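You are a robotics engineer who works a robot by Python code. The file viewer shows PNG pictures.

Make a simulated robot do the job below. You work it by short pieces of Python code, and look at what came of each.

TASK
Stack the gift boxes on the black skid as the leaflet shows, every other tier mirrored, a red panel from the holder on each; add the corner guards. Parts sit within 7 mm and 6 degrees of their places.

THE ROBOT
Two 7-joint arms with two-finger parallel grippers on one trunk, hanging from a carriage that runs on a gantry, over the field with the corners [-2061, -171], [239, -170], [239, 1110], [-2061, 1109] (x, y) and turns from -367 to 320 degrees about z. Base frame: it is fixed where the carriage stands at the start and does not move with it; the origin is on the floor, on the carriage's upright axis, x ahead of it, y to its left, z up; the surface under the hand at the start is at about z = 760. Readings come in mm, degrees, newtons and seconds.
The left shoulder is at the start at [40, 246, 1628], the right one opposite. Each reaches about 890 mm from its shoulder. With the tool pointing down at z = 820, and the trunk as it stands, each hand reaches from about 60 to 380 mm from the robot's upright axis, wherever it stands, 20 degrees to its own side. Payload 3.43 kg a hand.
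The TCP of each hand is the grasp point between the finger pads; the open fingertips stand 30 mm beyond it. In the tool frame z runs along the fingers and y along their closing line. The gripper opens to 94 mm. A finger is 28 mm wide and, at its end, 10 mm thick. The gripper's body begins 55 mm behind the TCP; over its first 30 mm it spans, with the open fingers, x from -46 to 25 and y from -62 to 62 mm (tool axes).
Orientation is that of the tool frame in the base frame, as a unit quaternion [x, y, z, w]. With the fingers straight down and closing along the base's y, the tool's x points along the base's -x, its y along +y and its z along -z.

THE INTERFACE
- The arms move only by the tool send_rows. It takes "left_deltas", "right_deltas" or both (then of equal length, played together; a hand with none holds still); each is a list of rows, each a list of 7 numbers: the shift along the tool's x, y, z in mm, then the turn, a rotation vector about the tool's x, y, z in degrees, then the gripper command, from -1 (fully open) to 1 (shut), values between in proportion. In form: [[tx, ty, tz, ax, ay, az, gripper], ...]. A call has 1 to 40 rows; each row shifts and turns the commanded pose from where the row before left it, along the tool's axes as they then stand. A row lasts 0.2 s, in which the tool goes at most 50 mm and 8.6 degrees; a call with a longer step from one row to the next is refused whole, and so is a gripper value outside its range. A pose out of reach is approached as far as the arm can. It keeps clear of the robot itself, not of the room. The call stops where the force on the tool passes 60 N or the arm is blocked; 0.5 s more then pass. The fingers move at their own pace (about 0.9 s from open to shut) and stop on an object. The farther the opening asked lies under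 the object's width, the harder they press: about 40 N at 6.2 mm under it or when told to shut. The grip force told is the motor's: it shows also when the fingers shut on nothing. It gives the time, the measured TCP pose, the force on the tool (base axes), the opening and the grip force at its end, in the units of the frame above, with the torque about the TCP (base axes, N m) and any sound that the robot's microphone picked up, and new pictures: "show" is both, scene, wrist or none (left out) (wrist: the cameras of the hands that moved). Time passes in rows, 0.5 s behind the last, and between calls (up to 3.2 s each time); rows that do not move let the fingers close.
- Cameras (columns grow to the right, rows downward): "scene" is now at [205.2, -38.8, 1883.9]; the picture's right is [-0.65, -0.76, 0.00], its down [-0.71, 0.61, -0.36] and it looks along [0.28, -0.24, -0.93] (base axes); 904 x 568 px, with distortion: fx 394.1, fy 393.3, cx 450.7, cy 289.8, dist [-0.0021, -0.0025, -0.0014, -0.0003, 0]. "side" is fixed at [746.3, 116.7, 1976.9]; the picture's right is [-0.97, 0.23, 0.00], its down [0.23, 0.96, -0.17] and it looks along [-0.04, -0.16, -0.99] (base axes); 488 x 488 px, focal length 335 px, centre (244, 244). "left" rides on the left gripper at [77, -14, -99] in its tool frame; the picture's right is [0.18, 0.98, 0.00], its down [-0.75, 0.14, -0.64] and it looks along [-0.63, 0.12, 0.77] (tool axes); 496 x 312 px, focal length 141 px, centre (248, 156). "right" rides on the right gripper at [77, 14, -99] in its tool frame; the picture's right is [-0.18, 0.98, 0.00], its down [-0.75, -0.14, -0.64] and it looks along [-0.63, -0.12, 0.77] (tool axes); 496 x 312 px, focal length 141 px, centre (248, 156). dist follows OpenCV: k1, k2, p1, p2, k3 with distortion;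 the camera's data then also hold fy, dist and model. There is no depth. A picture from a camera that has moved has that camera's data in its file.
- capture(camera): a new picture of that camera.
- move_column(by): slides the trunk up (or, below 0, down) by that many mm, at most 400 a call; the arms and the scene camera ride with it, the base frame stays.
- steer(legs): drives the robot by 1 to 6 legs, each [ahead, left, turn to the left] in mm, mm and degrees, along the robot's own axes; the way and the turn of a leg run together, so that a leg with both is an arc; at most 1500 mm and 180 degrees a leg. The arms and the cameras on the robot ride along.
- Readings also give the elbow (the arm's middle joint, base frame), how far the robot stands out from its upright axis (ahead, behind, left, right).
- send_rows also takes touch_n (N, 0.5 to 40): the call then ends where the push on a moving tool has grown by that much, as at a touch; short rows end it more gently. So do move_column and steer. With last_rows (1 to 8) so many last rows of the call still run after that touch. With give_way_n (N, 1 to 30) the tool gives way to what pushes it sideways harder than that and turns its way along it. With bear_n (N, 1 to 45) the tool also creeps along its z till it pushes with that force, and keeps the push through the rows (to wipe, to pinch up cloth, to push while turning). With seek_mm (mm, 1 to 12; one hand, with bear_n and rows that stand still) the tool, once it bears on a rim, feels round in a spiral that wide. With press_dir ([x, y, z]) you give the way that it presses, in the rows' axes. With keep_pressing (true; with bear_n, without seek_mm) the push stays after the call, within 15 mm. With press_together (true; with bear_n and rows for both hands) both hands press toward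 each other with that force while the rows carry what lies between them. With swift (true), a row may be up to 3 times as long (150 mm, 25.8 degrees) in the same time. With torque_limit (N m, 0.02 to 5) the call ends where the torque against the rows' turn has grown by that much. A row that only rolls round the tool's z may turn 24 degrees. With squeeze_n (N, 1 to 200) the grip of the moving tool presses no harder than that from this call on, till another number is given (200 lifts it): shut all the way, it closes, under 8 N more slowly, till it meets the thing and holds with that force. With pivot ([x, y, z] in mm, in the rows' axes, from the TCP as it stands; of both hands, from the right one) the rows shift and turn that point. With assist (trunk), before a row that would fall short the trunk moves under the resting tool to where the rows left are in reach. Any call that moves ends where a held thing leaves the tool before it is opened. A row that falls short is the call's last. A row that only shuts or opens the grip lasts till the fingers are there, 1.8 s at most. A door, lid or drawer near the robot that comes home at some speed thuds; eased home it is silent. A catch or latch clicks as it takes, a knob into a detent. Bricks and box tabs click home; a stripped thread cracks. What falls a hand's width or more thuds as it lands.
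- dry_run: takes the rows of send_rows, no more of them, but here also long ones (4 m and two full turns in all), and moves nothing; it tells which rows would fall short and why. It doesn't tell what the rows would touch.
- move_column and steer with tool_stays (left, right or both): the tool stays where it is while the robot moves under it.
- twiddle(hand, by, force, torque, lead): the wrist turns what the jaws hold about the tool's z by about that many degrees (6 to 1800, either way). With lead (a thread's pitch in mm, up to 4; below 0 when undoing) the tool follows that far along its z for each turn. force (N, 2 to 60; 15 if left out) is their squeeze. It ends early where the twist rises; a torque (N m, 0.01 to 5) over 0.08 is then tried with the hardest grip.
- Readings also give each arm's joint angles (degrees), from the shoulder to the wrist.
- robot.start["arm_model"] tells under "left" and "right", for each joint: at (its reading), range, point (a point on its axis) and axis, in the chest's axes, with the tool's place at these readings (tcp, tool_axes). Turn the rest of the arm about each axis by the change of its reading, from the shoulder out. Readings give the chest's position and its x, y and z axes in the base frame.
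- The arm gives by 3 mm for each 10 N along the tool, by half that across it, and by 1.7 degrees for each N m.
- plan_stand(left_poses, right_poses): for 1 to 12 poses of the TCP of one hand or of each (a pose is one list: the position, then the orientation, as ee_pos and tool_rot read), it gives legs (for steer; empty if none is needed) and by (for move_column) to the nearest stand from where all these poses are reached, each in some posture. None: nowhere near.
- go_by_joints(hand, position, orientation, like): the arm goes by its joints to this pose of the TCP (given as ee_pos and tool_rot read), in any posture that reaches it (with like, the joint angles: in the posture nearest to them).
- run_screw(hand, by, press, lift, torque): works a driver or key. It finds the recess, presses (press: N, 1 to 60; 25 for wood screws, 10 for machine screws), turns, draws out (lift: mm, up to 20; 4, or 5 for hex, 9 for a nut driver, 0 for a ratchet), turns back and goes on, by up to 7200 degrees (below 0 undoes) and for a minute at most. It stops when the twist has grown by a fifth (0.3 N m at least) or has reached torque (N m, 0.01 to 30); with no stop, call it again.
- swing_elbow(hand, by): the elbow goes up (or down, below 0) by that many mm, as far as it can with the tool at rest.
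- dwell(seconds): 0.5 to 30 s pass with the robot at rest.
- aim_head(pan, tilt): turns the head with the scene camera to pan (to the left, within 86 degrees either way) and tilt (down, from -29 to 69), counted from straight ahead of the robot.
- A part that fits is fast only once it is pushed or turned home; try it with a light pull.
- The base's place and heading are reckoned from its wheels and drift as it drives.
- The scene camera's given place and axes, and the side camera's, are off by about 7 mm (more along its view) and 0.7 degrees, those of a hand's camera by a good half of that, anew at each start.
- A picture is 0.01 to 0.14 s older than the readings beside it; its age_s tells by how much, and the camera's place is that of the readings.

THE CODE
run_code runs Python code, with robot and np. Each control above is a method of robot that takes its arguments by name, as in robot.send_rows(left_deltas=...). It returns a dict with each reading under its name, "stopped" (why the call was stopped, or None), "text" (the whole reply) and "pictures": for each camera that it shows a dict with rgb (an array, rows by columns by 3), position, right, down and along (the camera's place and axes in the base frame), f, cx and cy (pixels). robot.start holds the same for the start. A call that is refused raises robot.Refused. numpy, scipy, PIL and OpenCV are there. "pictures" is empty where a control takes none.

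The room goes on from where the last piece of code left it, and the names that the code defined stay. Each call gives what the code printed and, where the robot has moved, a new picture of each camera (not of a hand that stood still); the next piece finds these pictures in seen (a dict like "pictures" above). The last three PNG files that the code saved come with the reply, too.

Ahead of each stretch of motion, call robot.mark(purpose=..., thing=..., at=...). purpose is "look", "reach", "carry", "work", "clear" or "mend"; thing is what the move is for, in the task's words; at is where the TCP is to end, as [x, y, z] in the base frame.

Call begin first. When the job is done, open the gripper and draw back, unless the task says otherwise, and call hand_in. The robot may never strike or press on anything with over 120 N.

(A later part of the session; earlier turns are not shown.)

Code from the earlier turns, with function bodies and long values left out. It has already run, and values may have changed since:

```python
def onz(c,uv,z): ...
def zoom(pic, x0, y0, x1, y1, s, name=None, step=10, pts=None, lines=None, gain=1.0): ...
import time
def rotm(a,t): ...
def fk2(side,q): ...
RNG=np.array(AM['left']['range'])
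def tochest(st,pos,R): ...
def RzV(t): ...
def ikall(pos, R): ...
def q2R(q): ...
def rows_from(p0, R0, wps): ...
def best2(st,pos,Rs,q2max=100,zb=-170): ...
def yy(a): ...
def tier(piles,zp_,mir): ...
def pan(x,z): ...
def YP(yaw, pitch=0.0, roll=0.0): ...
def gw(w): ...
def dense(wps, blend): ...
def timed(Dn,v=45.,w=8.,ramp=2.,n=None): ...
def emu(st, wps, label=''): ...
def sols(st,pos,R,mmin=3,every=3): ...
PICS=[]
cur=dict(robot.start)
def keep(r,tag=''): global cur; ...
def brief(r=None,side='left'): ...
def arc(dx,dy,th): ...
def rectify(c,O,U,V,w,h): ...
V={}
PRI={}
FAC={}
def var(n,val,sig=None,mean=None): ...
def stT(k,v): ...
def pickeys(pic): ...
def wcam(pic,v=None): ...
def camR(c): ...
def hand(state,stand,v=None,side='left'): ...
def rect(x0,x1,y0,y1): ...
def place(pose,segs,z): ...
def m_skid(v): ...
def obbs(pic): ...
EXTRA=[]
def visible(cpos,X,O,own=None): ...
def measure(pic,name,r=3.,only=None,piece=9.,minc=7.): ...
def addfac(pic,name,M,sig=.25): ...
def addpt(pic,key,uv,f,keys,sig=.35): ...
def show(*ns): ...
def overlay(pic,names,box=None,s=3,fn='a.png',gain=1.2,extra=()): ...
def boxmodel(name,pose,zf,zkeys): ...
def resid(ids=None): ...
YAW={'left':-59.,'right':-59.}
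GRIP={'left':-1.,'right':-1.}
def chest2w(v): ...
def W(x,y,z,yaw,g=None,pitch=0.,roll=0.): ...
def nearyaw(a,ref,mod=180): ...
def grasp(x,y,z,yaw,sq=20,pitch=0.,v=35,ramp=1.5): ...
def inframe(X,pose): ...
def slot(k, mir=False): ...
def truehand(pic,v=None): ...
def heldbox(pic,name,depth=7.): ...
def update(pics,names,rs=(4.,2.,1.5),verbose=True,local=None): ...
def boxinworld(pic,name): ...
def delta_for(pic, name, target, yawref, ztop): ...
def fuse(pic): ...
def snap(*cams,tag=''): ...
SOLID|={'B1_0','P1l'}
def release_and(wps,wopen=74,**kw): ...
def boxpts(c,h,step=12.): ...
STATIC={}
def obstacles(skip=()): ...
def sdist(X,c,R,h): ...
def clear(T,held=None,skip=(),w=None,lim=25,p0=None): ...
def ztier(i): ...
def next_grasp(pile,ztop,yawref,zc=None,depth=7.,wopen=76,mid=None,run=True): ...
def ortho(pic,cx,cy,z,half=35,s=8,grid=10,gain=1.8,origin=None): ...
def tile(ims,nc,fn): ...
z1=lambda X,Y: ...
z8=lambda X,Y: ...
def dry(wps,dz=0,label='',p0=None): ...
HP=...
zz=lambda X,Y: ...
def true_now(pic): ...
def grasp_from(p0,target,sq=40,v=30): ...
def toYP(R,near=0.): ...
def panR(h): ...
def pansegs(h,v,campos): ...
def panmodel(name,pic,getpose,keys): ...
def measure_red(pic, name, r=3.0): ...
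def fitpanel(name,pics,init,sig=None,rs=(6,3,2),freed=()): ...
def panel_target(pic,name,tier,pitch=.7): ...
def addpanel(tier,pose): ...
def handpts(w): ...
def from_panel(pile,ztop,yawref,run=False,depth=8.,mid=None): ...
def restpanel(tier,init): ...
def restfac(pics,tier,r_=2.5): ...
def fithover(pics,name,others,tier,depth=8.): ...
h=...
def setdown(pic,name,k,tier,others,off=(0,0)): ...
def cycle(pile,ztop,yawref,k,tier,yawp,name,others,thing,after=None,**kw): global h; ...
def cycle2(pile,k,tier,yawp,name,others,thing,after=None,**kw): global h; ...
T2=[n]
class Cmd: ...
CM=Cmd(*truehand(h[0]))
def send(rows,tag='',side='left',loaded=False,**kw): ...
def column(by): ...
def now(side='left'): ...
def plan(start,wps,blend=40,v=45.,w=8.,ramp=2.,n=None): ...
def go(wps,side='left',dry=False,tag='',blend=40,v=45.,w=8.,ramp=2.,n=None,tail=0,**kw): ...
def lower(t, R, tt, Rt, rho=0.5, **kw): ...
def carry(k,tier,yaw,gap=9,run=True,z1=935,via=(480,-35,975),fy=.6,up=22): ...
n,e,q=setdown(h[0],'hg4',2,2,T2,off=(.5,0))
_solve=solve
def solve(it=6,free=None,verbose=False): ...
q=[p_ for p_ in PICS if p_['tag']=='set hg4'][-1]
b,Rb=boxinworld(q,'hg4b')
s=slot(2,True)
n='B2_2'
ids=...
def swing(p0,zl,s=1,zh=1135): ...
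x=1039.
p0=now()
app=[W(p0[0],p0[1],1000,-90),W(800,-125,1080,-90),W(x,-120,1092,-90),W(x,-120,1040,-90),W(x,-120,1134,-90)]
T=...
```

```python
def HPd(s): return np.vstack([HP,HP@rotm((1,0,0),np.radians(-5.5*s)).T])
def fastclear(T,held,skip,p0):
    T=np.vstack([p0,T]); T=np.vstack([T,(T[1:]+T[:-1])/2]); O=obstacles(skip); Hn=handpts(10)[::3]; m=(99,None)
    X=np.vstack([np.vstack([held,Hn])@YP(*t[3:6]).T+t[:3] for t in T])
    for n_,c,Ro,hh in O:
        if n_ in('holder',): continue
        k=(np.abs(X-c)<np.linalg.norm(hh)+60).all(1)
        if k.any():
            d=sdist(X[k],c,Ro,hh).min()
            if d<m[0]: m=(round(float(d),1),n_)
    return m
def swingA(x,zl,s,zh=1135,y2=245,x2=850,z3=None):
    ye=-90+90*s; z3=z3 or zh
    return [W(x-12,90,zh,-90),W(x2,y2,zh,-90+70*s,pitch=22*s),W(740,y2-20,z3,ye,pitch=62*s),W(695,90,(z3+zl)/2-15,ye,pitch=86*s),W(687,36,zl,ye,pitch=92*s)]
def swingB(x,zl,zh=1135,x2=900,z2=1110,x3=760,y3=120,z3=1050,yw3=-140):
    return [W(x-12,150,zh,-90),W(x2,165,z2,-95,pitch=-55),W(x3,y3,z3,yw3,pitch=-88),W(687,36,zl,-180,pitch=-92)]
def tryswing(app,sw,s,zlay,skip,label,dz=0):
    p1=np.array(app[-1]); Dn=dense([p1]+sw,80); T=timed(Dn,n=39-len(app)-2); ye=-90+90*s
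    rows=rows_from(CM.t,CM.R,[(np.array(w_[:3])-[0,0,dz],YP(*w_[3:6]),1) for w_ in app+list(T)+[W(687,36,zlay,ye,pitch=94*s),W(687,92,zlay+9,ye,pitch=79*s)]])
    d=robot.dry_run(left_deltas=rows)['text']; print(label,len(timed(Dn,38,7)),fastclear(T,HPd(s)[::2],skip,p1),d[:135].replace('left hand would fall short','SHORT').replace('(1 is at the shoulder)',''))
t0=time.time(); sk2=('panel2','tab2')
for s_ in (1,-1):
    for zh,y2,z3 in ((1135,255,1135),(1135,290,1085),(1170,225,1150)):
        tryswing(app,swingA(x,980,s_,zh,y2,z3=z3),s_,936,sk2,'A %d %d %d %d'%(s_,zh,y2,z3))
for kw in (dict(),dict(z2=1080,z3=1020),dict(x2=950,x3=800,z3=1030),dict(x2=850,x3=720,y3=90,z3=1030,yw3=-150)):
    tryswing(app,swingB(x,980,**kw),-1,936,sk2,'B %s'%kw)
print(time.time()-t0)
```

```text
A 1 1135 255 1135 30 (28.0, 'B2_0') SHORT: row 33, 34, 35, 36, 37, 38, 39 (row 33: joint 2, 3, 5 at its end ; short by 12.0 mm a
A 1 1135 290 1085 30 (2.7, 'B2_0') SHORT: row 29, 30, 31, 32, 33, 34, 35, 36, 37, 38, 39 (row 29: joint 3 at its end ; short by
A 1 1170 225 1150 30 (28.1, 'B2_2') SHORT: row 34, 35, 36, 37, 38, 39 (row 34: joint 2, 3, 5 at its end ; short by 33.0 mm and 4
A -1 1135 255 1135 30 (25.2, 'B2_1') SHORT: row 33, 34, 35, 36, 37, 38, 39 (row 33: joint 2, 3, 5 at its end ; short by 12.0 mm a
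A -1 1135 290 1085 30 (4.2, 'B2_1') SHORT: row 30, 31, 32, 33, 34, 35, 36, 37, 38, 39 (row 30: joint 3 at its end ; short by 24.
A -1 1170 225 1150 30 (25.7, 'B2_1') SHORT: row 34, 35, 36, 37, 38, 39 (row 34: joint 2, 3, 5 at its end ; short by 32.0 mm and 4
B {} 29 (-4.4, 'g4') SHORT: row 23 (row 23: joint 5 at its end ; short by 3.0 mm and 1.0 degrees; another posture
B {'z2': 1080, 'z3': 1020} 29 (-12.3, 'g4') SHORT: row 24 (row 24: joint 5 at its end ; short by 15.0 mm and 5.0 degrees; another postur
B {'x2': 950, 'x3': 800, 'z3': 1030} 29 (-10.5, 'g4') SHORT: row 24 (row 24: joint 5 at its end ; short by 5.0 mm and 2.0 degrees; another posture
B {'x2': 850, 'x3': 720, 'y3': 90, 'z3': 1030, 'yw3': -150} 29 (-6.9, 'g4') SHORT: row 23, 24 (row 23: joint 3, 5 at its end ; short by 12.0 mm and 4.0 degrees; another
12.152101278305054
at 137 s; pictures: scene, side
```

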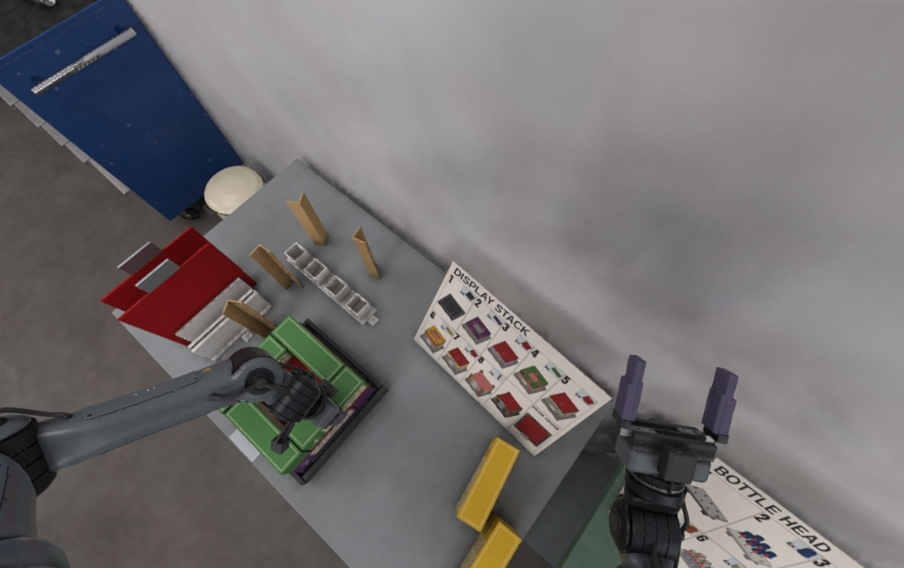

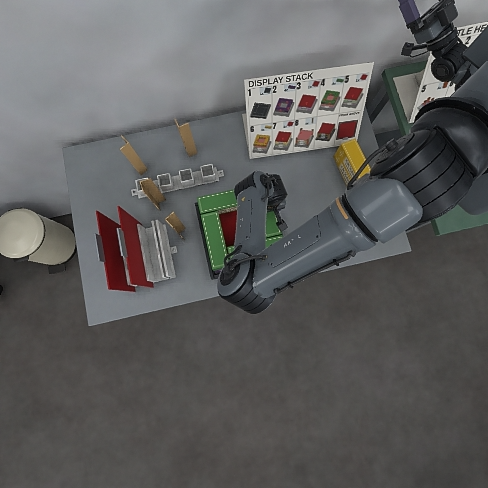

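```python
def swingC(x,zl,zh=1135,y2=250,x2=860,z3=None,p2=25,yw2=25):
    z3=z3 or zh
    return [W(x-12,100,zh,90),W(x2,y2,zh,yw2,pitch=p2),W(745,y2-25,z3,0,pitch=62),W(695,90,(z3+zl)/2-15,0,pitch=86),W(687,36,zl,0,pitch=92)]
def swingD(x,zl,zh=1135,x2=930,z2=1120,x3=790,y3=130,z3=1075,yw3=45):
    return [W(x-12,150,zh,90),W(x2,170,z2,82,pitch=50),W(x3,y3,z3,yw3,pitch=86),W(705,60,max(zl+25,1020),8,pitch=92),W(687,36,zl,0,pitch=92)]
app2=[W(p0[0],p0[1],1000,-90),W(720,-130,1060,-30),W(880,-125,1092,40),W(x,-120,1092,90),W(x,-120,1040,90),W(x,-120,1134,90)]
for kw in (dict(),dict(zh=1160,y2=225),dict(p2=35,yw2=45,y2=235,z3=1110)):
    tryswing(app2,swingC(x,980,**kw),1,936,sk2,'C %s'%kw)
for kw in (dict(),dict(z2=1100,z3=1050),dict(x3=760,z3=1060,yw3=35)):
    tryswing(app2,swingD(x,980,**kw),1,936,sk2,'D %s'%kw)
```

```text
C {} 30 (21.3, 'B2_1') SHORT: row 3, 4, 5, 6, 7, 8, 9, 10, 11, 12, 13, 14, 15 (row 3: joint 5, 7 at its end ; short
C {'zh': 1160, 'y2': 225} 30 (22.4, 'B2_0') SHORT: row 3, 4, 5, 6, 7, 8, 9, 10, 11, 12, 13, 14, 15, 16 (row 3: joint 5, 7 at its end ; s
C {'p2': 35, 'yw2': 45, 'y2': 235, 'z3': 1110} 28 (-0.8, 'B2_1') SHORT: row 3, 4, 5, 6, 7, 8, 9, 10, 11, 12, 13, 14, 15, 16 (row 3: joint 5, 7 at its end ; s
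D {} 29 (2.9, 'panel3') SHORT: row 3, 4, 5, 6, 7, 8, 9, 10, 11, 12, 13, 14, 15, 16 (row 3: joint 5, 7 at its end ; s
D {'z2': 1100, 'z3': 1050} 29 (2.8, 'panel3') SHORT: row 3, 4, 5, 6, 7, 8, 9, 10, 11, 12, 13, 14, 15, 16 (row 3: joint 5, 7 at its end ; s
D {'x3': 760, 'z3': 1060, 'yw3': 35} 29 (6.5, 'panel3') SHORT: row 3, 4, 5, 6, 7, 8, 9, 10, 11, 12, 13, 14, 15, 16 (row 3: joint 5, 7 at its end ; s
at 137 s; pictures: scene, side
```

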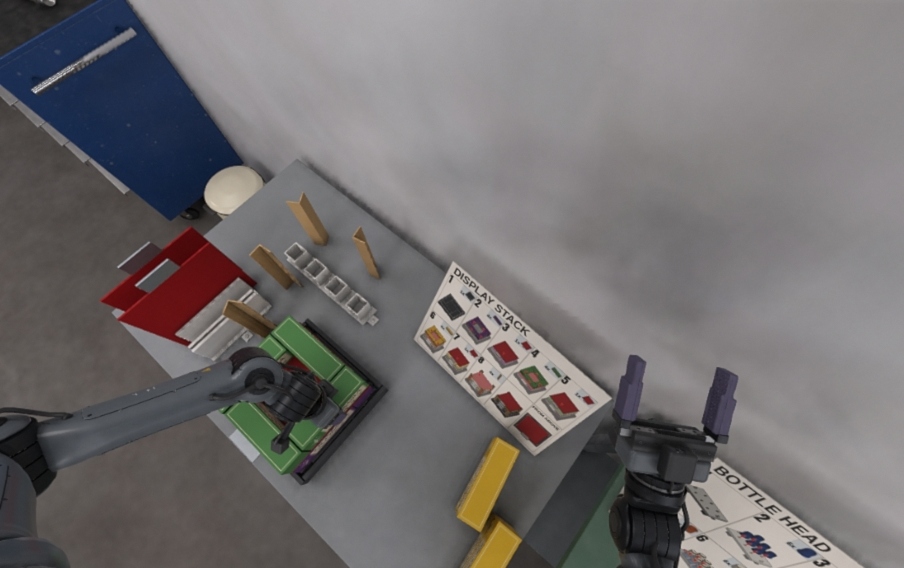

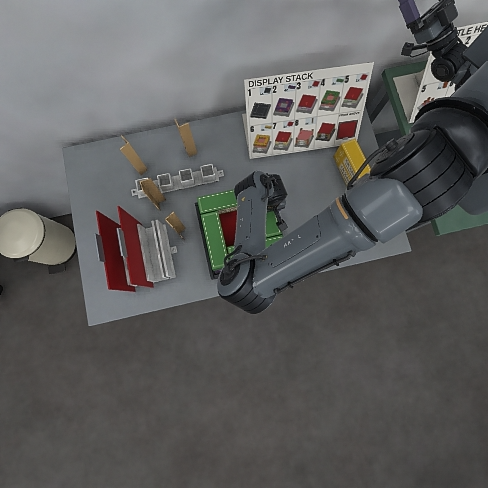

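```python
stn=(232,-86,-58.9,1528)
for q_,m in sols(stn,[620,-148,995],YP(-90),every=2):
    E=fk2('left',q_)[2][3]; print(q_,m,'elbow z',round(E[2]+1528))
print(cur['left_elbow'])
```

```text
[-22.  10. -12. 114.  79. -95. -96.] 5 elbow z 1206
[-24.   6.  -7. 116.  66. -93. -88.] 18 elbow z 1207
[-26.   3.  -3. 117.  53. -92. -80.] 23 elbow z 1210
[-27.   0.   0. 118.  41. -91. -72.] 23 elbow z 1212
[-29.  -2.   4. 119.  29. -90. -64.] 21 elbow z 1217
[-29.  -4.   7. 119.  16. -90. -56.] 19 elbow z 1217
[-29.  -6.  11. 119.   4. -90. -48.] 17 elbow z 1218
[-29.  -8.  15. 119.  -8. -90. -40.] 15 elbow z 1219
[-27. -10.  19. 119. -20. -90. -32.] 13 elbow z 1216
[-26. -12.  23. 119. -33. -90. -24.] 11 elbow z 1215
[-24. -14.  27. 118. -45. -91. -16.] 9 elbow z 1213
[-21. -15.  31. 117. -57. -92.  -8.] 8 elbow z 1209
[-17. -17.  36. 115. -70. -93.   0.] 6 elbow z 1206
[ -8.  48. -23. 114. -79. -51.  84.] 5 elbow z 1291
[ 12.  61. -53. 116. -66. -42.  92.] 18 elbow z 1350
[ 45.  65. -96. 117. -53. -36. 100.] 27 elbow z 1404
[  73.   58. -131.  118.  -41.  -31.  108.] 16 elbow z 1450
[723.5, 87.9, 1326.2]
at 137 s; pictures: none, as the robot has not moved
```

```python
def swivel(q):
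    Pn=fk2('left',q)[2]; S_,E,P5=Pn[1],Pn[3],Pn[5]; a=(P5-S_)/np.linalg.norm(P5-S_); e=E-S_-a*((E-S_)@a); dn=np.array([0,0,-1.]); dn=dn-a*(dn@a); dn/=np.linalg.norm(dn)
    return np.degrees(np.arctan2(e@np.cross(dn,a),e@dn))
def arcs(st,pos,R):
    pc,Rc=tochest(st,pos,R); o=ikall(pc,Rc)
    if o is None: return 'none'
    Q=o[0]; m=np.minimum(Q-RNG[:,0],RNG[:,1]-Q).min(1); k=m>0; L=sorted((round(swivel(q_)),round(m_)) for q_,m_ in zip(Q[k],m[k]))
    return ' '.join('%d:%d'%a for a in L[::max(1,len(L)//26)])
for pos in ([598,-151,928],[620,-150,975],[700,-140,980],[780,-130,1000],[1039,-120,1040],[1039,-120,1092],[1039,-120,1134]):
    print(pos,arcs(stn,pos,YP(-90)))
print('now',swivel(np.array(cur['left_joint angles'])),'first swing start',swivel(np.array([32.8,68.0,-37.3,64.3,-79.4,-15.4,44.5])))
sw=swingA(x,980,1,1135,255,z3=1135); T=timed(dense([W(x,-120,1134,-90)]+sw,80),n=12)
for t in T: print(t[:5].round(),arcs(stn,t[:3],YP(*t[3:6])))
```

```text
[598, -151, 928] -137:5 -124:22 -111:37 -99:36 -86:31 -74:26 -63:23 -52:21 -43:20 -35:21 -28:24 -22:28 -18:32 -14:29 -11:27 -8:25 -6:23 -4:21 -2:20 0:18 2:17 4:16 6:14 8:13 11:11 14:9 18:6 22:4 27:0
[620, -150, 975] -138:2 -131:12 -123:24 -115:30 -107:31 -99:27 -91:22 -83:17 -74:12 -65:7 -56:2 -5:2 -5:7 -4:12 -4:17 -4:22 -3:20 -3:20 -3:21 -3:21 -2:19 -2:19 -2:19 -1:17 -1:18 -1:18 0:16 0:16 0:17 1:15 1:15 1:15 2:14 2:14 2:15 3:14 3:14 3:14 4:14 4:14 4:14 5:5 5:10
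[700, -140, 980] -142:1 -134:13 -127:29 -119:37 -111:31 -103:26 -95:20 -86:15 -77:9 -67:4 -10:4 -9:9 -8:15 -7:20 -6:21 -6:22 -5:20 -4:19 -4:19 -3:17 -3:18 -2:16 -1:15 -1:16 0:14 0:15 1:13 1:14 2:13 3:12 3:12 4:12 4:12 5:12 6:11 6:12 7:11 8:11 9:9 10:3 119:3 126:8 134:2
[780, -130, 1000] -138:7 -130:24 -123:35 -115:30 -107:24 -98:18 -89:12 -79:6 -14:6 -12:12 -11:16 -10:17 -8:17 -7:18 -6:18 -5:19 -5:19 -4:19 -3:20 -2:20 -1:19 0:18 1:17 1:18 2:17 3:16 4:16 5:16 6:15 7:15 8:15 9:15 10:15 11:15 13:10 15:4 76:4 86:4 96:6 105:9 113:12 121:16 128:11 136:5
[1039, -120, 1040] -170:17 -161:6 -160:11 -157:23 -155:26 -155:29 -69:22 -46:27 -31:33 -22:34 -15:31 -10:29 -6:28 -3:28 -1:28 2:28 5:28 9:29 13:30 19:33 27:36 39:29 59:23 94:17 155:10 156:8 160:4
[1039, -120, 1092] -154:4 -148:18 -141:23 -134:16 -127:11 -117:7 -104:5 -83:5 -59:7 -40:11 -26:17 -17:24 -11:22 -7:21 -5:20 -3:19 -2:19 -1:19 0:19 1:19 2:19 4:20 6:20 10:22 15:24 22:20 34:13 51:9 73:6 97:4 135:8 142:16 148:11 154:5
[1039, -120, 1134] -148:4 -140:22 -131:14 -120:7 -106:1 -18:5 -9:11 -4:13 -2:12 -1:12 -1:12 0:12 0:12 0:12 0:13 0:13 0:13 1:12 1:12 1:13 3:13 7:14 14:7 25:1 127:8 137:16 145:18 152:11 158:4
now -91.20666311260925 first swing start -98.47763578699308
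[1037.  -93. 1134.  -90.    0.] -174:0 -168:0 -140:17 -130:15 -118:7 -103:1 -10:4 -4:11 -2:11 -2:11 -1:11 -1:11 -1:12 -1:12 0:11 0:12 1:11 1:11 1:12 1:12 2:11 2:11 4:11 9:4 111:4 124:11 135:19 144:18 151:11 158:5
[1033.  -14. 1135.  -90.    0.] -180:6 -173:8 -167:10 -160:9 -152:7 -139:4 -129:17 -116:8 -5:7 -5:8 -4:6 -4:9 -4:9 -3:9 -2:10 -1:10 0:10 1:10 2:10 3:9 4:6 4:9 4:9 5:7 5:8 116:8 129:17 139:22 148:16 156:10 163:5 170:1 177:4
[1011.   89. 1135.  -83.    2.] -180:4 -176:3 -173:1 -170:25 -163:31 -155:36 -147:34 -137:24 -126:14 -110:4 -11:1 -9:3 -7:5 -6:6 -4:6 -2:7 0:7 2:7 4:6 5:6 7:5 9:4 10:3 112:4 126:14 138:25 147:20 155:16 163:2 166:6 170:9 173:7 177:6
[ 964.  149. 1135.  -65.    8.] -177:20 -177:34 -173:17 -173:35 -170:12 -170:37 -167:6 -167:38 -163:0 -163:40 -159:41 -155:43 -151:40 -147:34 -142:28 -137:22 -131:17 -125:11 -117:5 -117:5 -1:0 0:0 2:0 3:0 120:5 128:11 135:17 140:23 145:24 150:23 154:22 158:4 158:21 162:9 162:21 166:13 166:20 169:17 169:20 173:20 173:21 176:19 176:26 180:19 180:30
[ 919.  191. 1135.  -47.   13.] -179:7 -179:35 -176:1 -176:36 -172:37 -169:37 -165:38 -162:38 -158:39 -154:39 -150:40 -146:35 -141:29 -136:22 -130:16 -123:10 -115:3 124:3 132:10 139:16 145:22 150:28 155:6 155:29 159:12 159:30 163:18 163:31 167:24 167:32 171:26 171:30 174:20 174:34 178:14 178:35
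[ 871.  229. 1135.  -30.   21.] -177:36 -174:36 -171:35 -167:35 -164:34 -161:34 -157:33 -154:33 -150:32 -147:31 -142:31 -138:27 -133:21 -127:14 -120:7 138:6 145:12 151:6 151:16 156:16 156:20 161:24 161:24 165:20 165:28 169:11 169:32 173:3 173:36 176:37 179:37
[ 822.  246. 1135.  -16.   33.] -180:17 -177:17 -174:17 -171:17 -168:18 -165:18 -163:19 -160:19 -157:20 -154:20 -152:21 -149:21 -146:22 -142:22 -139:21 -135:20 -131:19 -126:14 -120:6 154:4 154:4 160:5 160:8 166:12 170:16 174:20 177:18
[ 774.  239. 1133.   -6.   50.] -157:2 -155:3 -153:5 -151:7 -149:8 -147:9 -145:11 -143:12 -141:13 -139:14 -137:13 -134:12 -132:12 -128:11 -124:9 -119:2
[ 731.  196. 1110.   -1.   68.] -140:0 -138:2 -137:3 -136:5 -134:6 -133:6 -131:6 -130:5 -128:5 -126:4 -123:3
[ 702.  111. 1053.    0.   82.] -145:4 -145:7 -144:4 -144:6 -143:3 -142:1 -142:2 -134:1 -133:2 -132:3 -132:4 -131:5 -130:6 -130:7 -129:9 -129:10 -128:5 -128:10
[ 690.   53. 1000.    0.   90.] -164:2 -157:4 -151:7 -147:10 -144:13 -141:17 -139:21 -137:25 -136:24 -134:21 -134:23 -133:19 -133:20 -132:16 -132:16 -132:16 -132:16 -132:17 -132:17 -132:17 -132:17 -132:17 -132:18 -132:19 -131:18 -131:18 -131:19 -130:20 -130:21 -129:20 -128:16 -127:12 -126:8 -124:4 -96:1
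[687.  36. 980.   0.  92.] -172:9 -164:11 -157:14 -152:17 -147:21 -144:24 -141:28 -139:30 -137:29 -136:28 -134:27 -133:26 -132:24 -132:25 -131:23 -131:24 -130:23 -130:23 -130:23 -129:23 -129:23 -129:23 -128:24 -128:24 -127:25 -126:26 -125:26 -124:24 -123:20 -121:16 -119:12 -116:8 -112:4 -68:0 178:2 178:7
at 137 s; pictures: none, as the robot has not moved
```

```python
def dp(st,T,q0=None,q0w=1.):
    cost=None; back=[]; Qs=[]
    for t in T:
        pc,Rc=tochest(st,t[:3],YP(*t[3:6])); o=ikall(pc,Rc)
        if o is None: return 1e5+1e3*(len(T)-len(Qs)),None
        Q=o[0]; m=np.minimum(np.minimum(Q-RNG[:,0],RNG[:,1]-Q).min(1),Q[:,3]-14); k=(Q[:,1]<=90)&(m>-25)
        if not k.any(): return 1e5+1e3*(len(T)-len(Qs)),None
        Q=Q[k]; pen=np.maximum(0,22-m[k])**2*1.0
        if cost is None: cost=pen+(0 if q0 is None else q0w*((Q-q0)**2).sum(1))
        else:
            d=(((Q[:,None]-Qs[-1][None])**2)*np.array([2,2,2,1.5,1,1,.5])).sum(2)*.5+cost[None]; j=d.argmin(1); back.append(j); cost=d[np.arange(len(Q)),j]+pen
        Qs.append(Q)
    j=cost.argmin(); c=cost[j]; out=[Qs[-1][j]]
    for b_,Q in zip(back[::-1],Qs[-2::-1]): j=b_[j]; out.append(Q[j])
    return c,np.array(out[::-1])
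def edgepts(s):
    e=np.linspace(-1,1,13); X=np.vstack([np.c_[e*119.5,0*e,0*e+276],np.c_[0*e+119.5,0*e,154+e*122],np.c_[0*e-119.5,0*e,154+e*122],np.c_[e*119.5,0*e,0*e+215],np.c_[e*119.5,0*e,0*e+154],np.c_[e*119.5,0*e,0*e+90]])
    return np.vstack([X,X@rotm((1,0,0),np.radians(-5.5*s)).T,[[0,62,-70],[0,-62,-70],[100,0,-110],[0,20,25],[0,-20,25]]])
def optswing(st,pstart,pend,s,via0,skip,q0=None,iters=300,seed=0,sc=1.):
    rng=np.random.default_rng(seed); Xp=edgepts(s); O=[o for o in obstacles(skip) if o[0] not in('table',) and not o[0].startswith(('Y','B1','leaf'))]
    def ev(v):
        wps=[W(*a[:4],1.,pitch=a[4]) for a in v.reshape(-1,5)]+[pend]; Dn=dense([pstart]+wps,70); T=timed(Dn,ramp=0.01,n=20); T2_=timed(Dn,ramp=.01,n=45)
        X=np.vstack([Xp@YP(*t[3:6]).T+t[:3] for t in T2_]); pen=0; cm=99
        for n_,c,Ro,hh in O:
            k=(np.abs(X-c)<np.linalg.norm(hh)+30).all(1)
            if k.any():
                d=sdist(X[k],c,Ro,hh).min()+(15 if n_=='holder' else 0); pen+=max(0,25-d)**2*15; cm=min(cm,d)
        c,Q=dp(st,np.vstack([pstart,T]),q0); L=len(timed(Dn,38,7))
        return c+pen+L*40,Q,cm,L,wps
    v=np.array(via0,float).ravel(); b=ev(v); sg=np.tile([25,25,18,10,9],len(via0))*sc
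    for i in range(iters):
        v2=v+sg*rng.normal(size=len(v))*(rng.random(len(v))<.3)*(1-.75*i/iters); e=ev(v2)
        if e[0]<b[0]: v,b=v2,e
    return v.reshape(-1,5),b
t0=time.time()
ps=np.array(W(x,-120,1134,-90,1.)); qd=np.array([30,25,25,55,0,-103,-75.])
vB,bB=optswing(stn,ps,W(687,36,985,-180,1.,pitch=-92),-1,[[x-10,150,1140,-90,0],[950,190,1120,-100,-55],[790,120,1070,-145,-88]],sk2,q0=None,iters=350)
print(vB.round(),bB[0],bB[2],bB[3]); print(bB[1].round()); print(time.time()-t0)
```

```text
[[ 995.   59. 1134.  -59.   -1.]
 [ 930.  264. 1094. -110.  -57.]
 [ 826.   95. 1110. -160. -102.]] 5400.85354887214 23.864921335090457 31
[[  30.   26.   47.   63.  -28. -103.  -56.]
 [  25.   24.   55.   70.  -29. -106.  -52.]
 [  21.   23.   62.   76.  -30. -108.  -48.]
 [  17.   22.   68.   81.  -30. -107.  -48.]
 [  11.   19.   75.   88.  -40. -101.  -48.]
 [   7.   16.   80.   92.  -46.  -92.  -52.]
 [   1.   15.   85.   95.  -55.  -81.  -52.]
 [  -7.   13.   87.   95.  -59.  -65.  -52.]
 [ -15.   12.   87.   94.  -58.  -49.  -56.]
 [ -23.   11.   87.   91.  -56.  -32.  -60.]
 [ -29.   10.   85.   88.  -54.  -15.  -64.]
 [ -34.   10.   82.   84.  -54.   -0.  -68.]
 [ -38.   11.   79.   80.  -54.   14.  -72.]
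 [ -40.   12.   74.   77.  -55.   26.  -76.]
 [ -42.   15.   69.   74.  -56.   38.  -80.]
 [ -44.   18.   62.   70.  -56.   51.  -84.]
 [ -45.   23.   52.   66.  -55.   64.  -88.]
 [ -46.   29.   38.   63.  -52.   77.  -92.]
 [ -46.   33.   25.   61.  -49.   82.  -96.]
 [ -44.   36.   13.   59.  -46.   83. -100.]
 [ -40.   37.    2.   57.  -39.   83. -100.]]
36.98064064979553
at 137 s; pictures: none, as the robot has not moved
```

```python
print([ (q_,m) for q_,m in sols(stn,[x,-120,1134],YP(-90),every=1) if q_[2]<0])
qu=np.array([70,58,-100,55,-65,0,45.]); t0=time.time()
cands=[]
for seed,v0 in enumerate(([[x-10,150,1140,-90,0],[950,190,1120,-100,-55],[790,120,1070,-145,-88]],[[x-10,150,1130,-100,0],[930,280,1080,-130,-40],[800,150,1060,-165,-85]])):
    v,b=optswing(stn,ps,W(687,36,985,-180,1.,pitch=-92),-1,v0,sk2,q0=qu,iters=330,seed=seed); cands.append((v,b))
    print(v.round(),b[0],b[2],b[3]); print(b[1][::2].round()); tryswing(app,b[4],-1,936,sk2,'up')
tryswing(app,bB[4],-1,936,sk2,'down-path')
print(time.time()-t0)
```

```text
[(array([ 61.,  63., -64.,  40., -80.,  -8.,  32.]), 4), (array([ 67.,  64., -78.,  42., -77.,  -0.,  36.]), 7), (array([ 73.,  65., -91.,  45., -74.,   6.,  40.]), 10), (array([  80.,   65., -103.,   47.,  -70.,   12.,   44.]), 14), (array([  85.,   65., -115.,   50.,  -66.,   17.,   48.]), 18), (array([  91.,   64., -125.,   52.,  -62.,   21.,   52.]), 22), (array([  95.,   63., -134.,   54.,  -57.,   24.,   56.]), 13), (array([  99.,   62., -143.,   56.,  -53.,   27.,   60.]), 4)]
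[[1044.   64. 1131. -140.   -8.]
 [ 915.  262. 1094. -147.  -67.]
 [ 791.   99. 1092. -171.  -93.]] 10239.51817992849 23.42232051808993 27
[[  73.   65.  -91.   45.  -74.    6.   40.]
 [  46.   73.  -52.   52.  -77.   -7.   16.]
 [  11.   75.  -11.   55.  -76.  -11.   -8.]
 [ -32.   68.   37.   63.  -72.  -12.  -32.]
 [ -44.   50.   59.   71.  -67.   -6.  -52.]
 [ -48.   40.   66.   67.  -63.   13.  -68.]
 [ -50.   39.   62.   51.  -64.   40.  -84.]
 [ -50.   40.   48.   47.  -66.   64.  -96.]
 [ -49.   38.   37.   55.  -67.   76. -104.]
 [ -46.   39.   19.   58.  -60.   82. -108.]
 [ -38.   38.    1.   54.  -48.   84. -108.]]
up 27 (21.9, 'panel3') SHORT: row 31, 32, 33, 34, 35, 36, 37, 38, 39 (row 31: joint 3 at its end ; short by 15.0 mm
[[1055.  208. 1126. -166.   -6.]
 [1008.  290. 1061. -139.  -55.]
 [ 812.  178. 1084. -162.  -98.]] 7383.095569339889 23.900857148726118 31
[[  73.   65.  -91.   45.  -74.    6.   40.]
 [  50.   75.  -61.   51.  -75.   -1.   12.]
 [  28.   84.  -48.   54.  -67.    8.  -12.]
 [  -7.   86.  -22.   46.  -62.   20.  -40.]
 [ -34.   80.    1.   30.  -53.   41.  -60.]
 [ -49.   68.   19.   32.  -36.   51.  -52.]
 [ -47.   55.   30.   32.  -30.   59.  -56.]
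 [ -48.   45.   36.   38.  -37.   73.  -72.]
 [ -48.   40.   28.   44.  -40.   91.  -84.]
 [ -47.   38.   15.   53.  -39.   91.  -92.]
 [ -40.   37.    2.   57.  -39.   83. -100.]]
up 31 (26.1, 'g4') every row is in reach
down-path 31 (23.5, 'panel3') SHORT: row 24, 25, 26, 27, 28, 29, 30, 31, 32, 33, 34, 35, 36, 37, 38, 39 (row 24: joint 2, 3 at its end (1 is at 
72.23430824279785
at 137 s; pictures: scene, side
```

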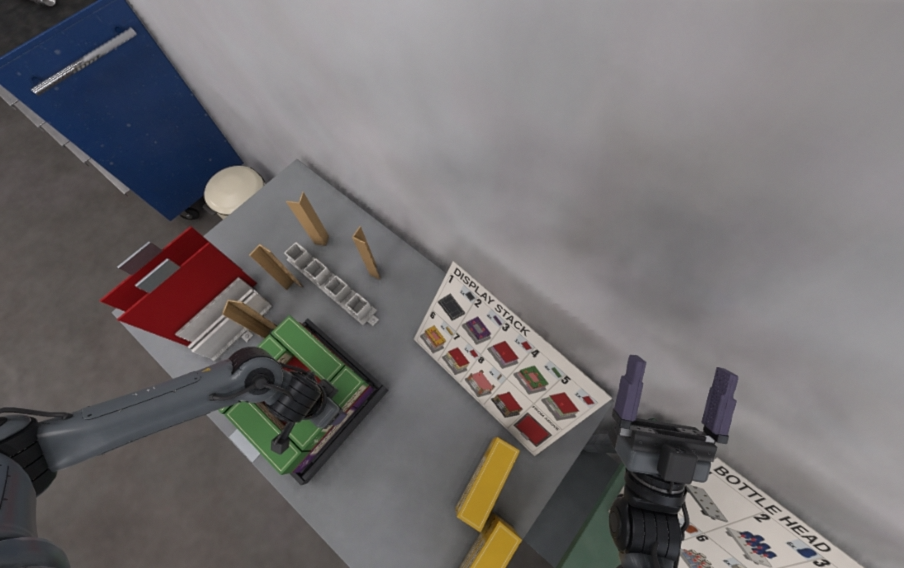

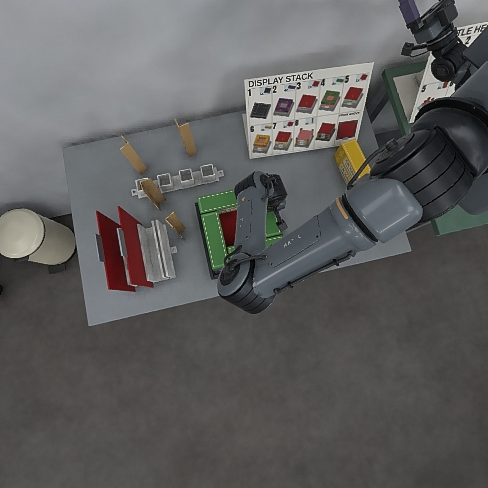

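```python
sw2=[W(1048,190,1130,-132,1.,pitch=-7),W(1005,290,1065,-143,1.,pitch=-55),W(812,178,1080,-162,1.,pitch=-96),W(687,36,975,-180,1.,pitch=-94)]
tryswing(app,sw2,-1,936,sk2,'simplified')
p0=now(); robot.mark(purpose='reach',thing='red panel',at=[1039.,-120.,1040.])
g=gw(76); p0[6]=g; wps=[W(p0[0],p0[1],1003,-90,g),W(800,-125,1082,-90,gw(50)),W(x,-120,1092,-90,gw(34))]
rows,T=plan(p0,wps,[30,100]); clear(T,p0=p0); rows=[[0]*6+[g]]+rows; d=robot.dry_run(left_deltas=rows)['text']; print(d)
if 'every row' in d:
    send(rows,'to tab2'); h=snap('left','scene','side',tag='over tab2'); update(h,T2,rs=(2.5,2)); show(*T2); print([slot(k,True) for k in (0,3,1,2)])
    zoom(h[0],150,0,370,200,6,'a.png')
```

```text
simplified 29 (21.6, 'g4') every row is in reach
   clearance: [(7.6, 'hand', 'B2_2', (598, -151, 930)), (13.4, 'hand', 'tab2', (1011, -120, 1090)), (17.2, 'hand', 'B2_3', (598, -151, 936)), (23.8, 'hand', 'sheet1', (598, -151, 930))]
every row is in reach
t 141.1 stop: None | pos [1037.3 -121.  1089.2] ypr [-90.  -0.   0.] w 34.6 gf 0.1 F [0.0, -0.2, -0.3] T [0.01, 0.01, 0.0] 
   q [55.6, 57.0, -54.9, 29.0, -76.6, -13.0, 23.7] chest [232.1, -86.9, 1528.5]
   reading - command [-1.7 -1.  -2.8  0.  -0.   0. ]
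n 3913 med|r| 0.14 frac>3 0.009
B2_0 [781.87 -89.29  89.77] +- [0.18 0.23 0.07]
B2_3 [ 720.25 -210.74  359.99] +- [0.22 0.21 0.08]
B2_1 [659.7  -28.68 179.66] +- [0.21 0.23 0.08]
B2_2 [ 598.79 -149.77  270.37] +- [0.25 0.34 0.17]
[array([781.  , -90.69,  89.98]), array([ 718.87, -211.89,  359.98]), array([659.8 , -28.56, 179.98]), array([ 597.67, -149.76,  269.98])]
at 141 s; pictures: scene, left, side, a.png
```

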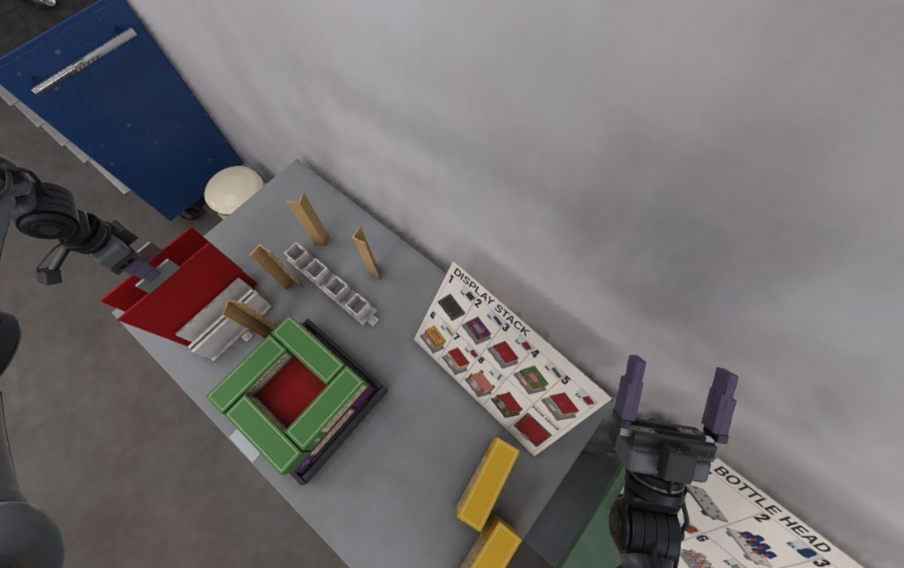

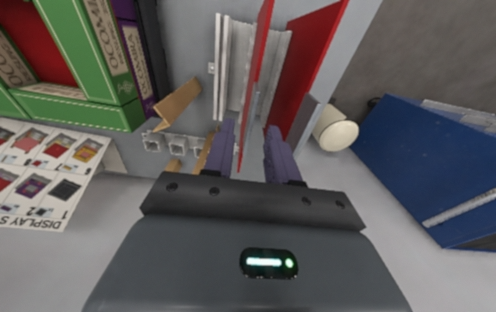

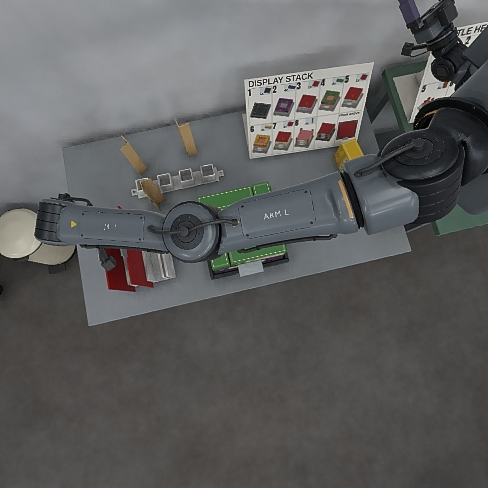

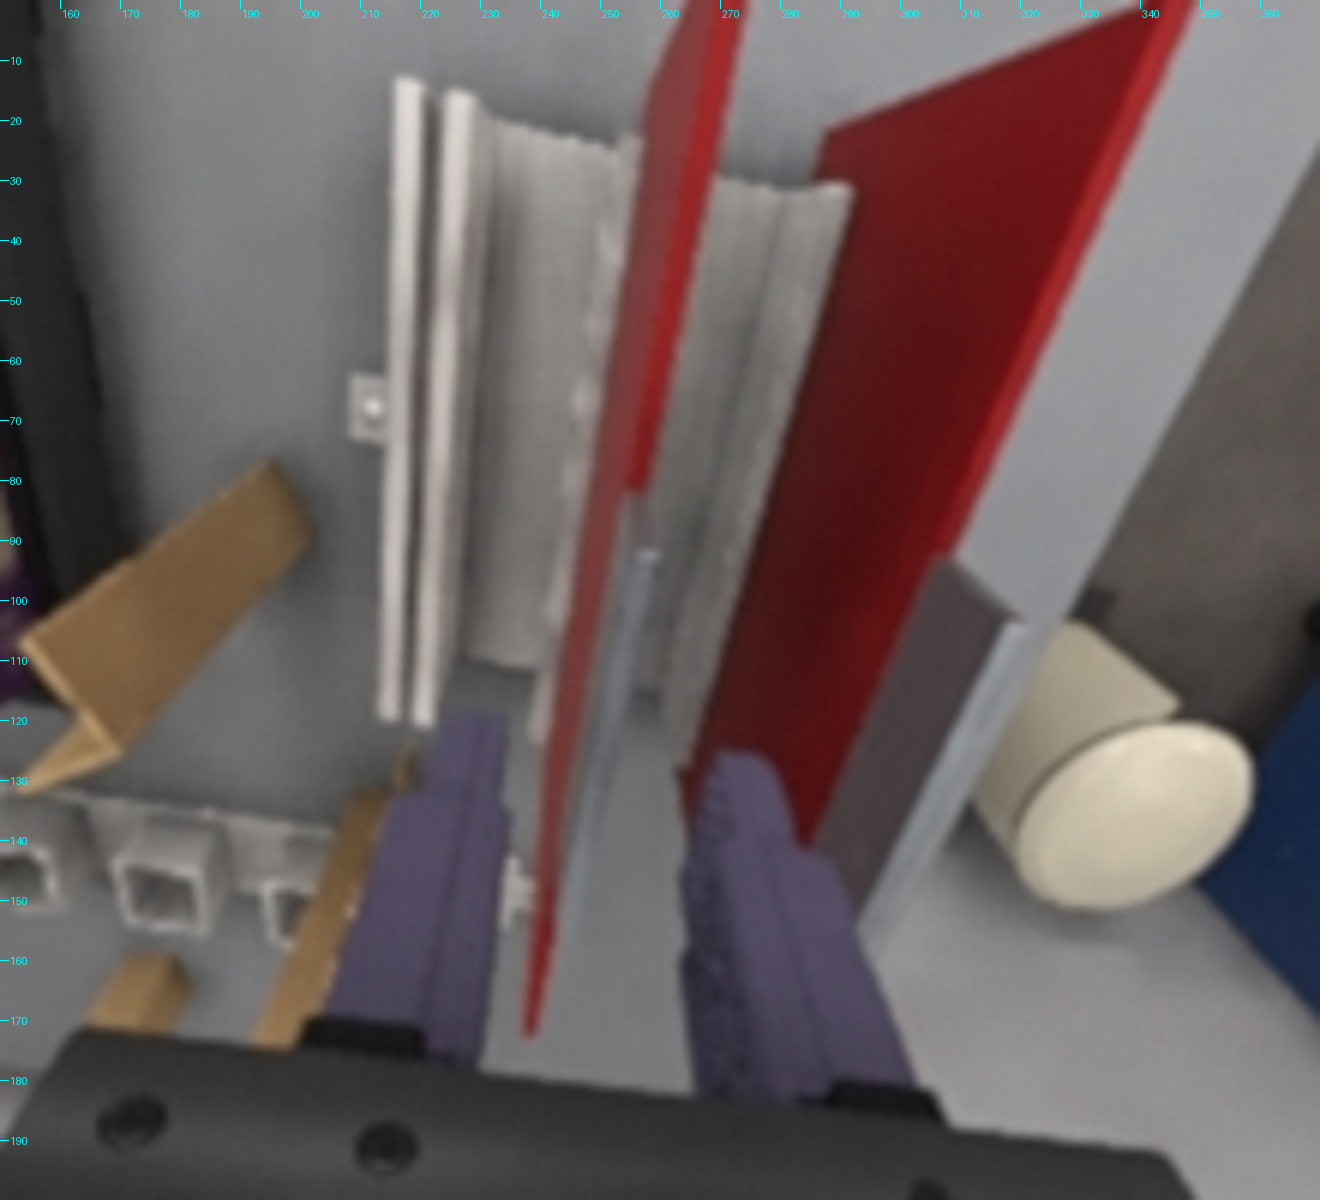

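```python
c=wcam(h[0]); print('tab2 top',onz(c,[zz(633,549),zz(660,551),zz(557,930),zz(577,932)],1047.5)); print('sheet top',onz(c,[zz(715,5),zz(748,5),zz(624,488),zz(646,490),zz(529,1037)],1007.3)); print('tab3',onz(c,[zz(1003,622),zz(1030,628)],1047.5))
tb=onz(c,[zz(633,549),zz(660,551),zz(557,930),zz(577,932)],1047.5); xt=tb[:,0].mean()
t,R=truehand(h[0]); print(t,CM.t)
def grasp_to(pic,target,sq,rho=.5,v=30):
    t,R=truehand(pic); tg=np.array(target,float); tg[:3]-=rho*(t-CM.t)
    rows,T=plan(now(),[tg],v=v,ramp=1.5); d=robot.dry_run(left_deltas=rows)['text']
    if 'every row' not in d: print(d); return None
    YAW['left']=target[3]; return send(rows+[[0]*6+[GRIP['left']]]+[[0]*6+[1.]],'grasp',squeeze_n=sq)
r=grasp_to(h[0],W(xt,-119.7,1039.2,-90),200,rho=.7)
h=snap('left','scene','side',tag='grip tab2'); t,R=truehand(h[0]); print(t)
zoom(h[0],220,70,300,180,8,'a.png',gain=1.3)
```

```text
tab2 top [[1036.23  -80.06 1047.5 ]
 [1040.55  -79.58 1047.5 ]
 [1036.65 -160.47 1047.5 ]
 [1041.08 -160.25 1047.5 ]]
sheet top [[1036.05  -14.71 1007.3 ]
 [1040.83  -13.83 1007.3 ]
 [1036.14  -79.97 1007.3 ]
 [1040.46  -79.54 1007.3 ]
 [1038.98 -238.67 1007.3 ]]
tab3 [[1100.16  -80.25 1047.5 ]
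 [1105.17  -80.37 1047.5 ]]
[1038.1  -120.19 1089.65] [1038.81 -120.31 1090.55]
t 143.6 stop: None | pos [1040.5 -120.3 1040.3] ypr [-89.84   0.    -0.16] w 9.0 gf 40.2 F [0.7, -0.6, 0.1] T [-0.03, 0.01, -0.03] 
   q [62.2, 47.4, -93.0, 14.5, -64.9, 17.4, 30.5] chest [232.2, -87.0, 1528.5]
   reading - command [ 1.37 -0.52  0.47 -0.16 -0.    0.16]
[1040.06 -119.75 1039.85]
at 144 s; pictures: scene, left, side, a.png
```

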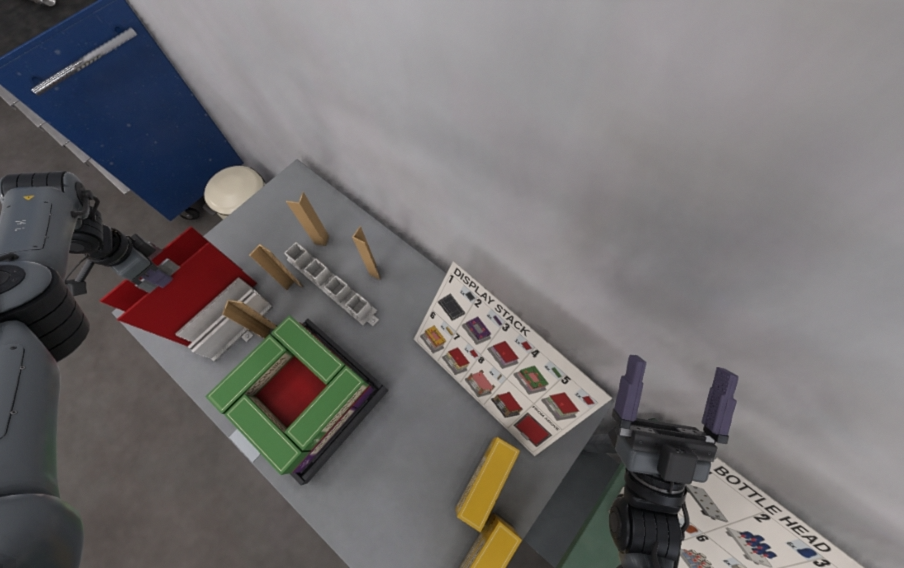

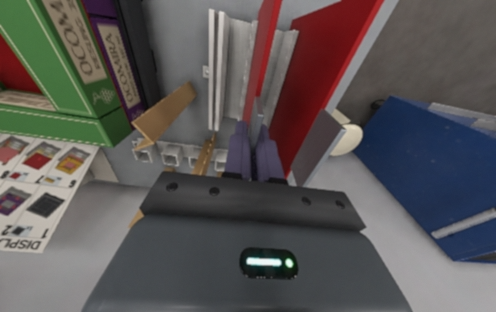

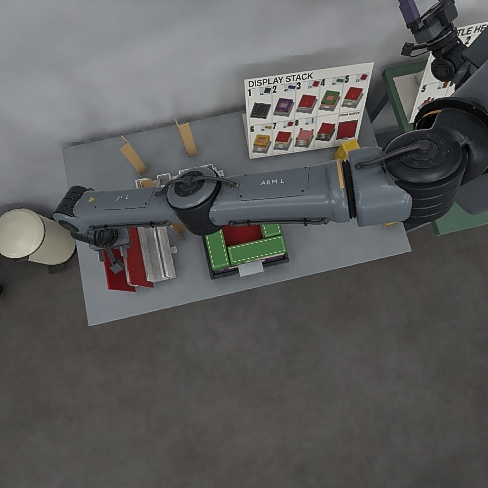

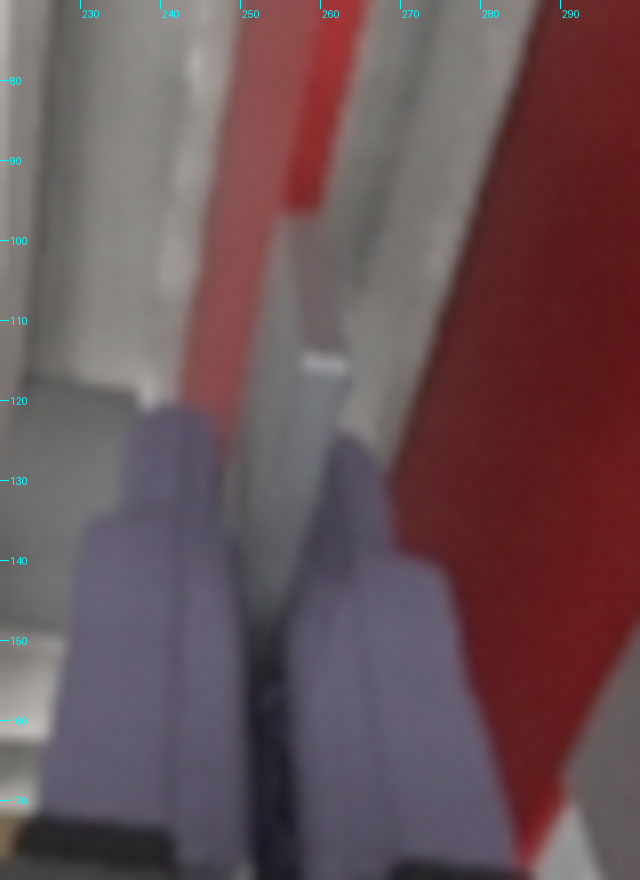

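```python
robot.mark(purpose='carry',thing='red panel',at=[689.,36.,936.])
STATIC.pop('panel2'); STATIC.pop('tab2'); p0=now()
if go([W(p0[0]-.7,p0[1],1134,-90)],v=22,ramp=1.5,dry=True):
    go([W(p0[0]-.7,p0[1],1134,-90)],v=22,ramp=1.5,tag='lift panel2')
    q=snap('left',tag='panel2 lifted')
    rows,T=plan(now(),sw2,80,v=34,w=6,ramp=3); print(len(rows),fastclear(T,HPd(-1)[::2],(),now())); ok=go(sw2,blend=80,v=34,w=6,ramp=3,dry=True)
    if ok and cur['left_ft_force'][2]<-1.5:
        go(sw2,blend=80,v=34,w=6,ramp=3,tag='swing2',loaded=True)
        h=snap('left','scene','side',tag='panel2 level')
        tile([zoom(p_,238,85,278,150,7,gain=1.4) for p_ in (q,h[0])],2,'a.png')
```

```text
dry 6 rows: every row is in reach
t 145.3 stop: None | pos [1038.9 -118.2 1132.7] ypr [-89.84   0.    -0.16] w 9.0 gf 39.8 F [0.5, -0.4, -3.1] T [0.03, -0.02, 0.01] 
   q [67.8, 64.7, -80.1, 43.4, -76.1, 1.1, 37.0] chest [232.0, -86.9, 1529.1]
   reading - command [ 0.3   1.62 -1.3  -0.16 -0.    0.16]
33 (21.6, 'g4')
dry 33 rows: every row is in reach
t 154.0 stop: None | pos [686.7  39.  974. ] ypr [-179.92  -93.65    0.  ] w 9.3 gf 40.0 F [-0.6, 0.0, -2.9] T [0.48, 0.0, 0.02] 
   q [-28.2, 26.2, -9.2, 36.2, 63.7, 98.9, -8.0] chest [232.2, -86.9, 1528.9]
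   reading - command [-0.3   3.   -1.    0.35 -0.08  0.08]
at 154 s; pictures: scene, left, side, a.png
```

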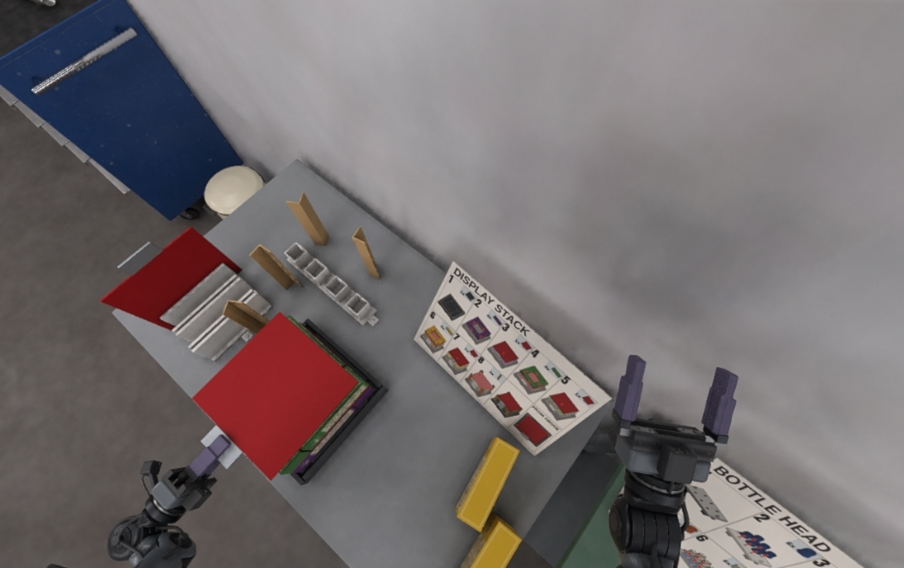

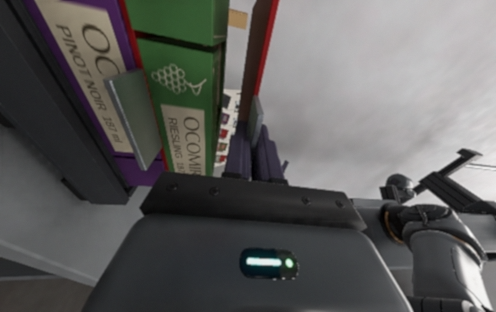

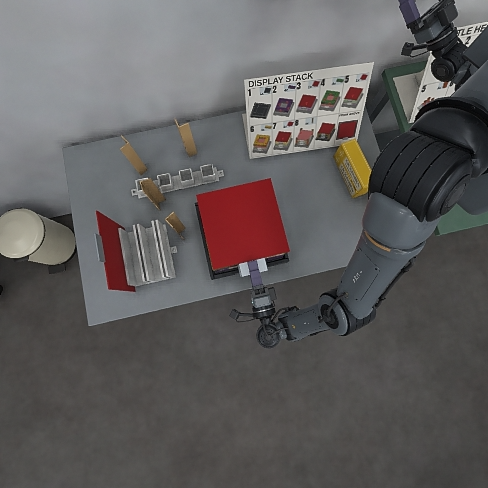

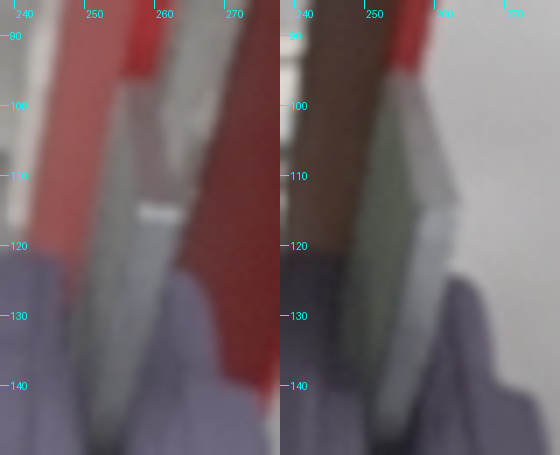

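```python
update([h[1]],['Y1','Y2'],rs=(2,1.5),local='only')
t,R=truehand(h[0]); print(t,toYP(R,-180))
ns=fitpanel('pan2a',h[1:],[687,-117,975,0,1,0],rs=(5,3,2))
hp=V['pan2a']; print('tab end in tool',R.T@(hp[:3]+panR(hp)@[0,V['pd'][1]+V['pd'][3],-2]-t),'sheet edge',R.T@(hp[:3]+panR(hp)@[0,V['pd'][1],-2]-t))
t,R,tt,Rt=panel_target(h[0],'pan2a',2); print(tt-t,toYP(Rt,-180),tt,'lower tip y',[(tt+Rt@[0,-yy_,30])[1].round(1) for yy_ in (4,14)],'box face',V['B2_1'][1]+27.7)
overlay(h[1],[ns[0]],(180,300,400,520),6,'b.png'); overlay(h[2],[ns[1]],(175,170,315,320),9,'c.png')
```

```text
[686.25  39.3  974.01] [-179.93  -93.62    0.  ]
pan2a [ 687.62 -112.72  976.9     0.55   -0.69    0.08] +- [0.19 0.27 0.64 0.08 0.23 0.19]
(81, 'Y1') 20 0.20; (81, 'Y2') 10 0.18; (81, 'pan2a@81') 37 0.47; (82, 'pan2a@82') 32 0.33; 
tab end in tool [-0.14 -0.58 -7.32] sheet edge [ 0.19 -2.62 32.65]
[  3.22  -7.47 -34.96] [-180.5   -92.22    0.  ] [689.46  31.83 939.05] lower tip y [np.float64(1.7), np.float64(1.3)] box face -0.9771857126194163
at 154 s; pictures: b.png, c.png
```

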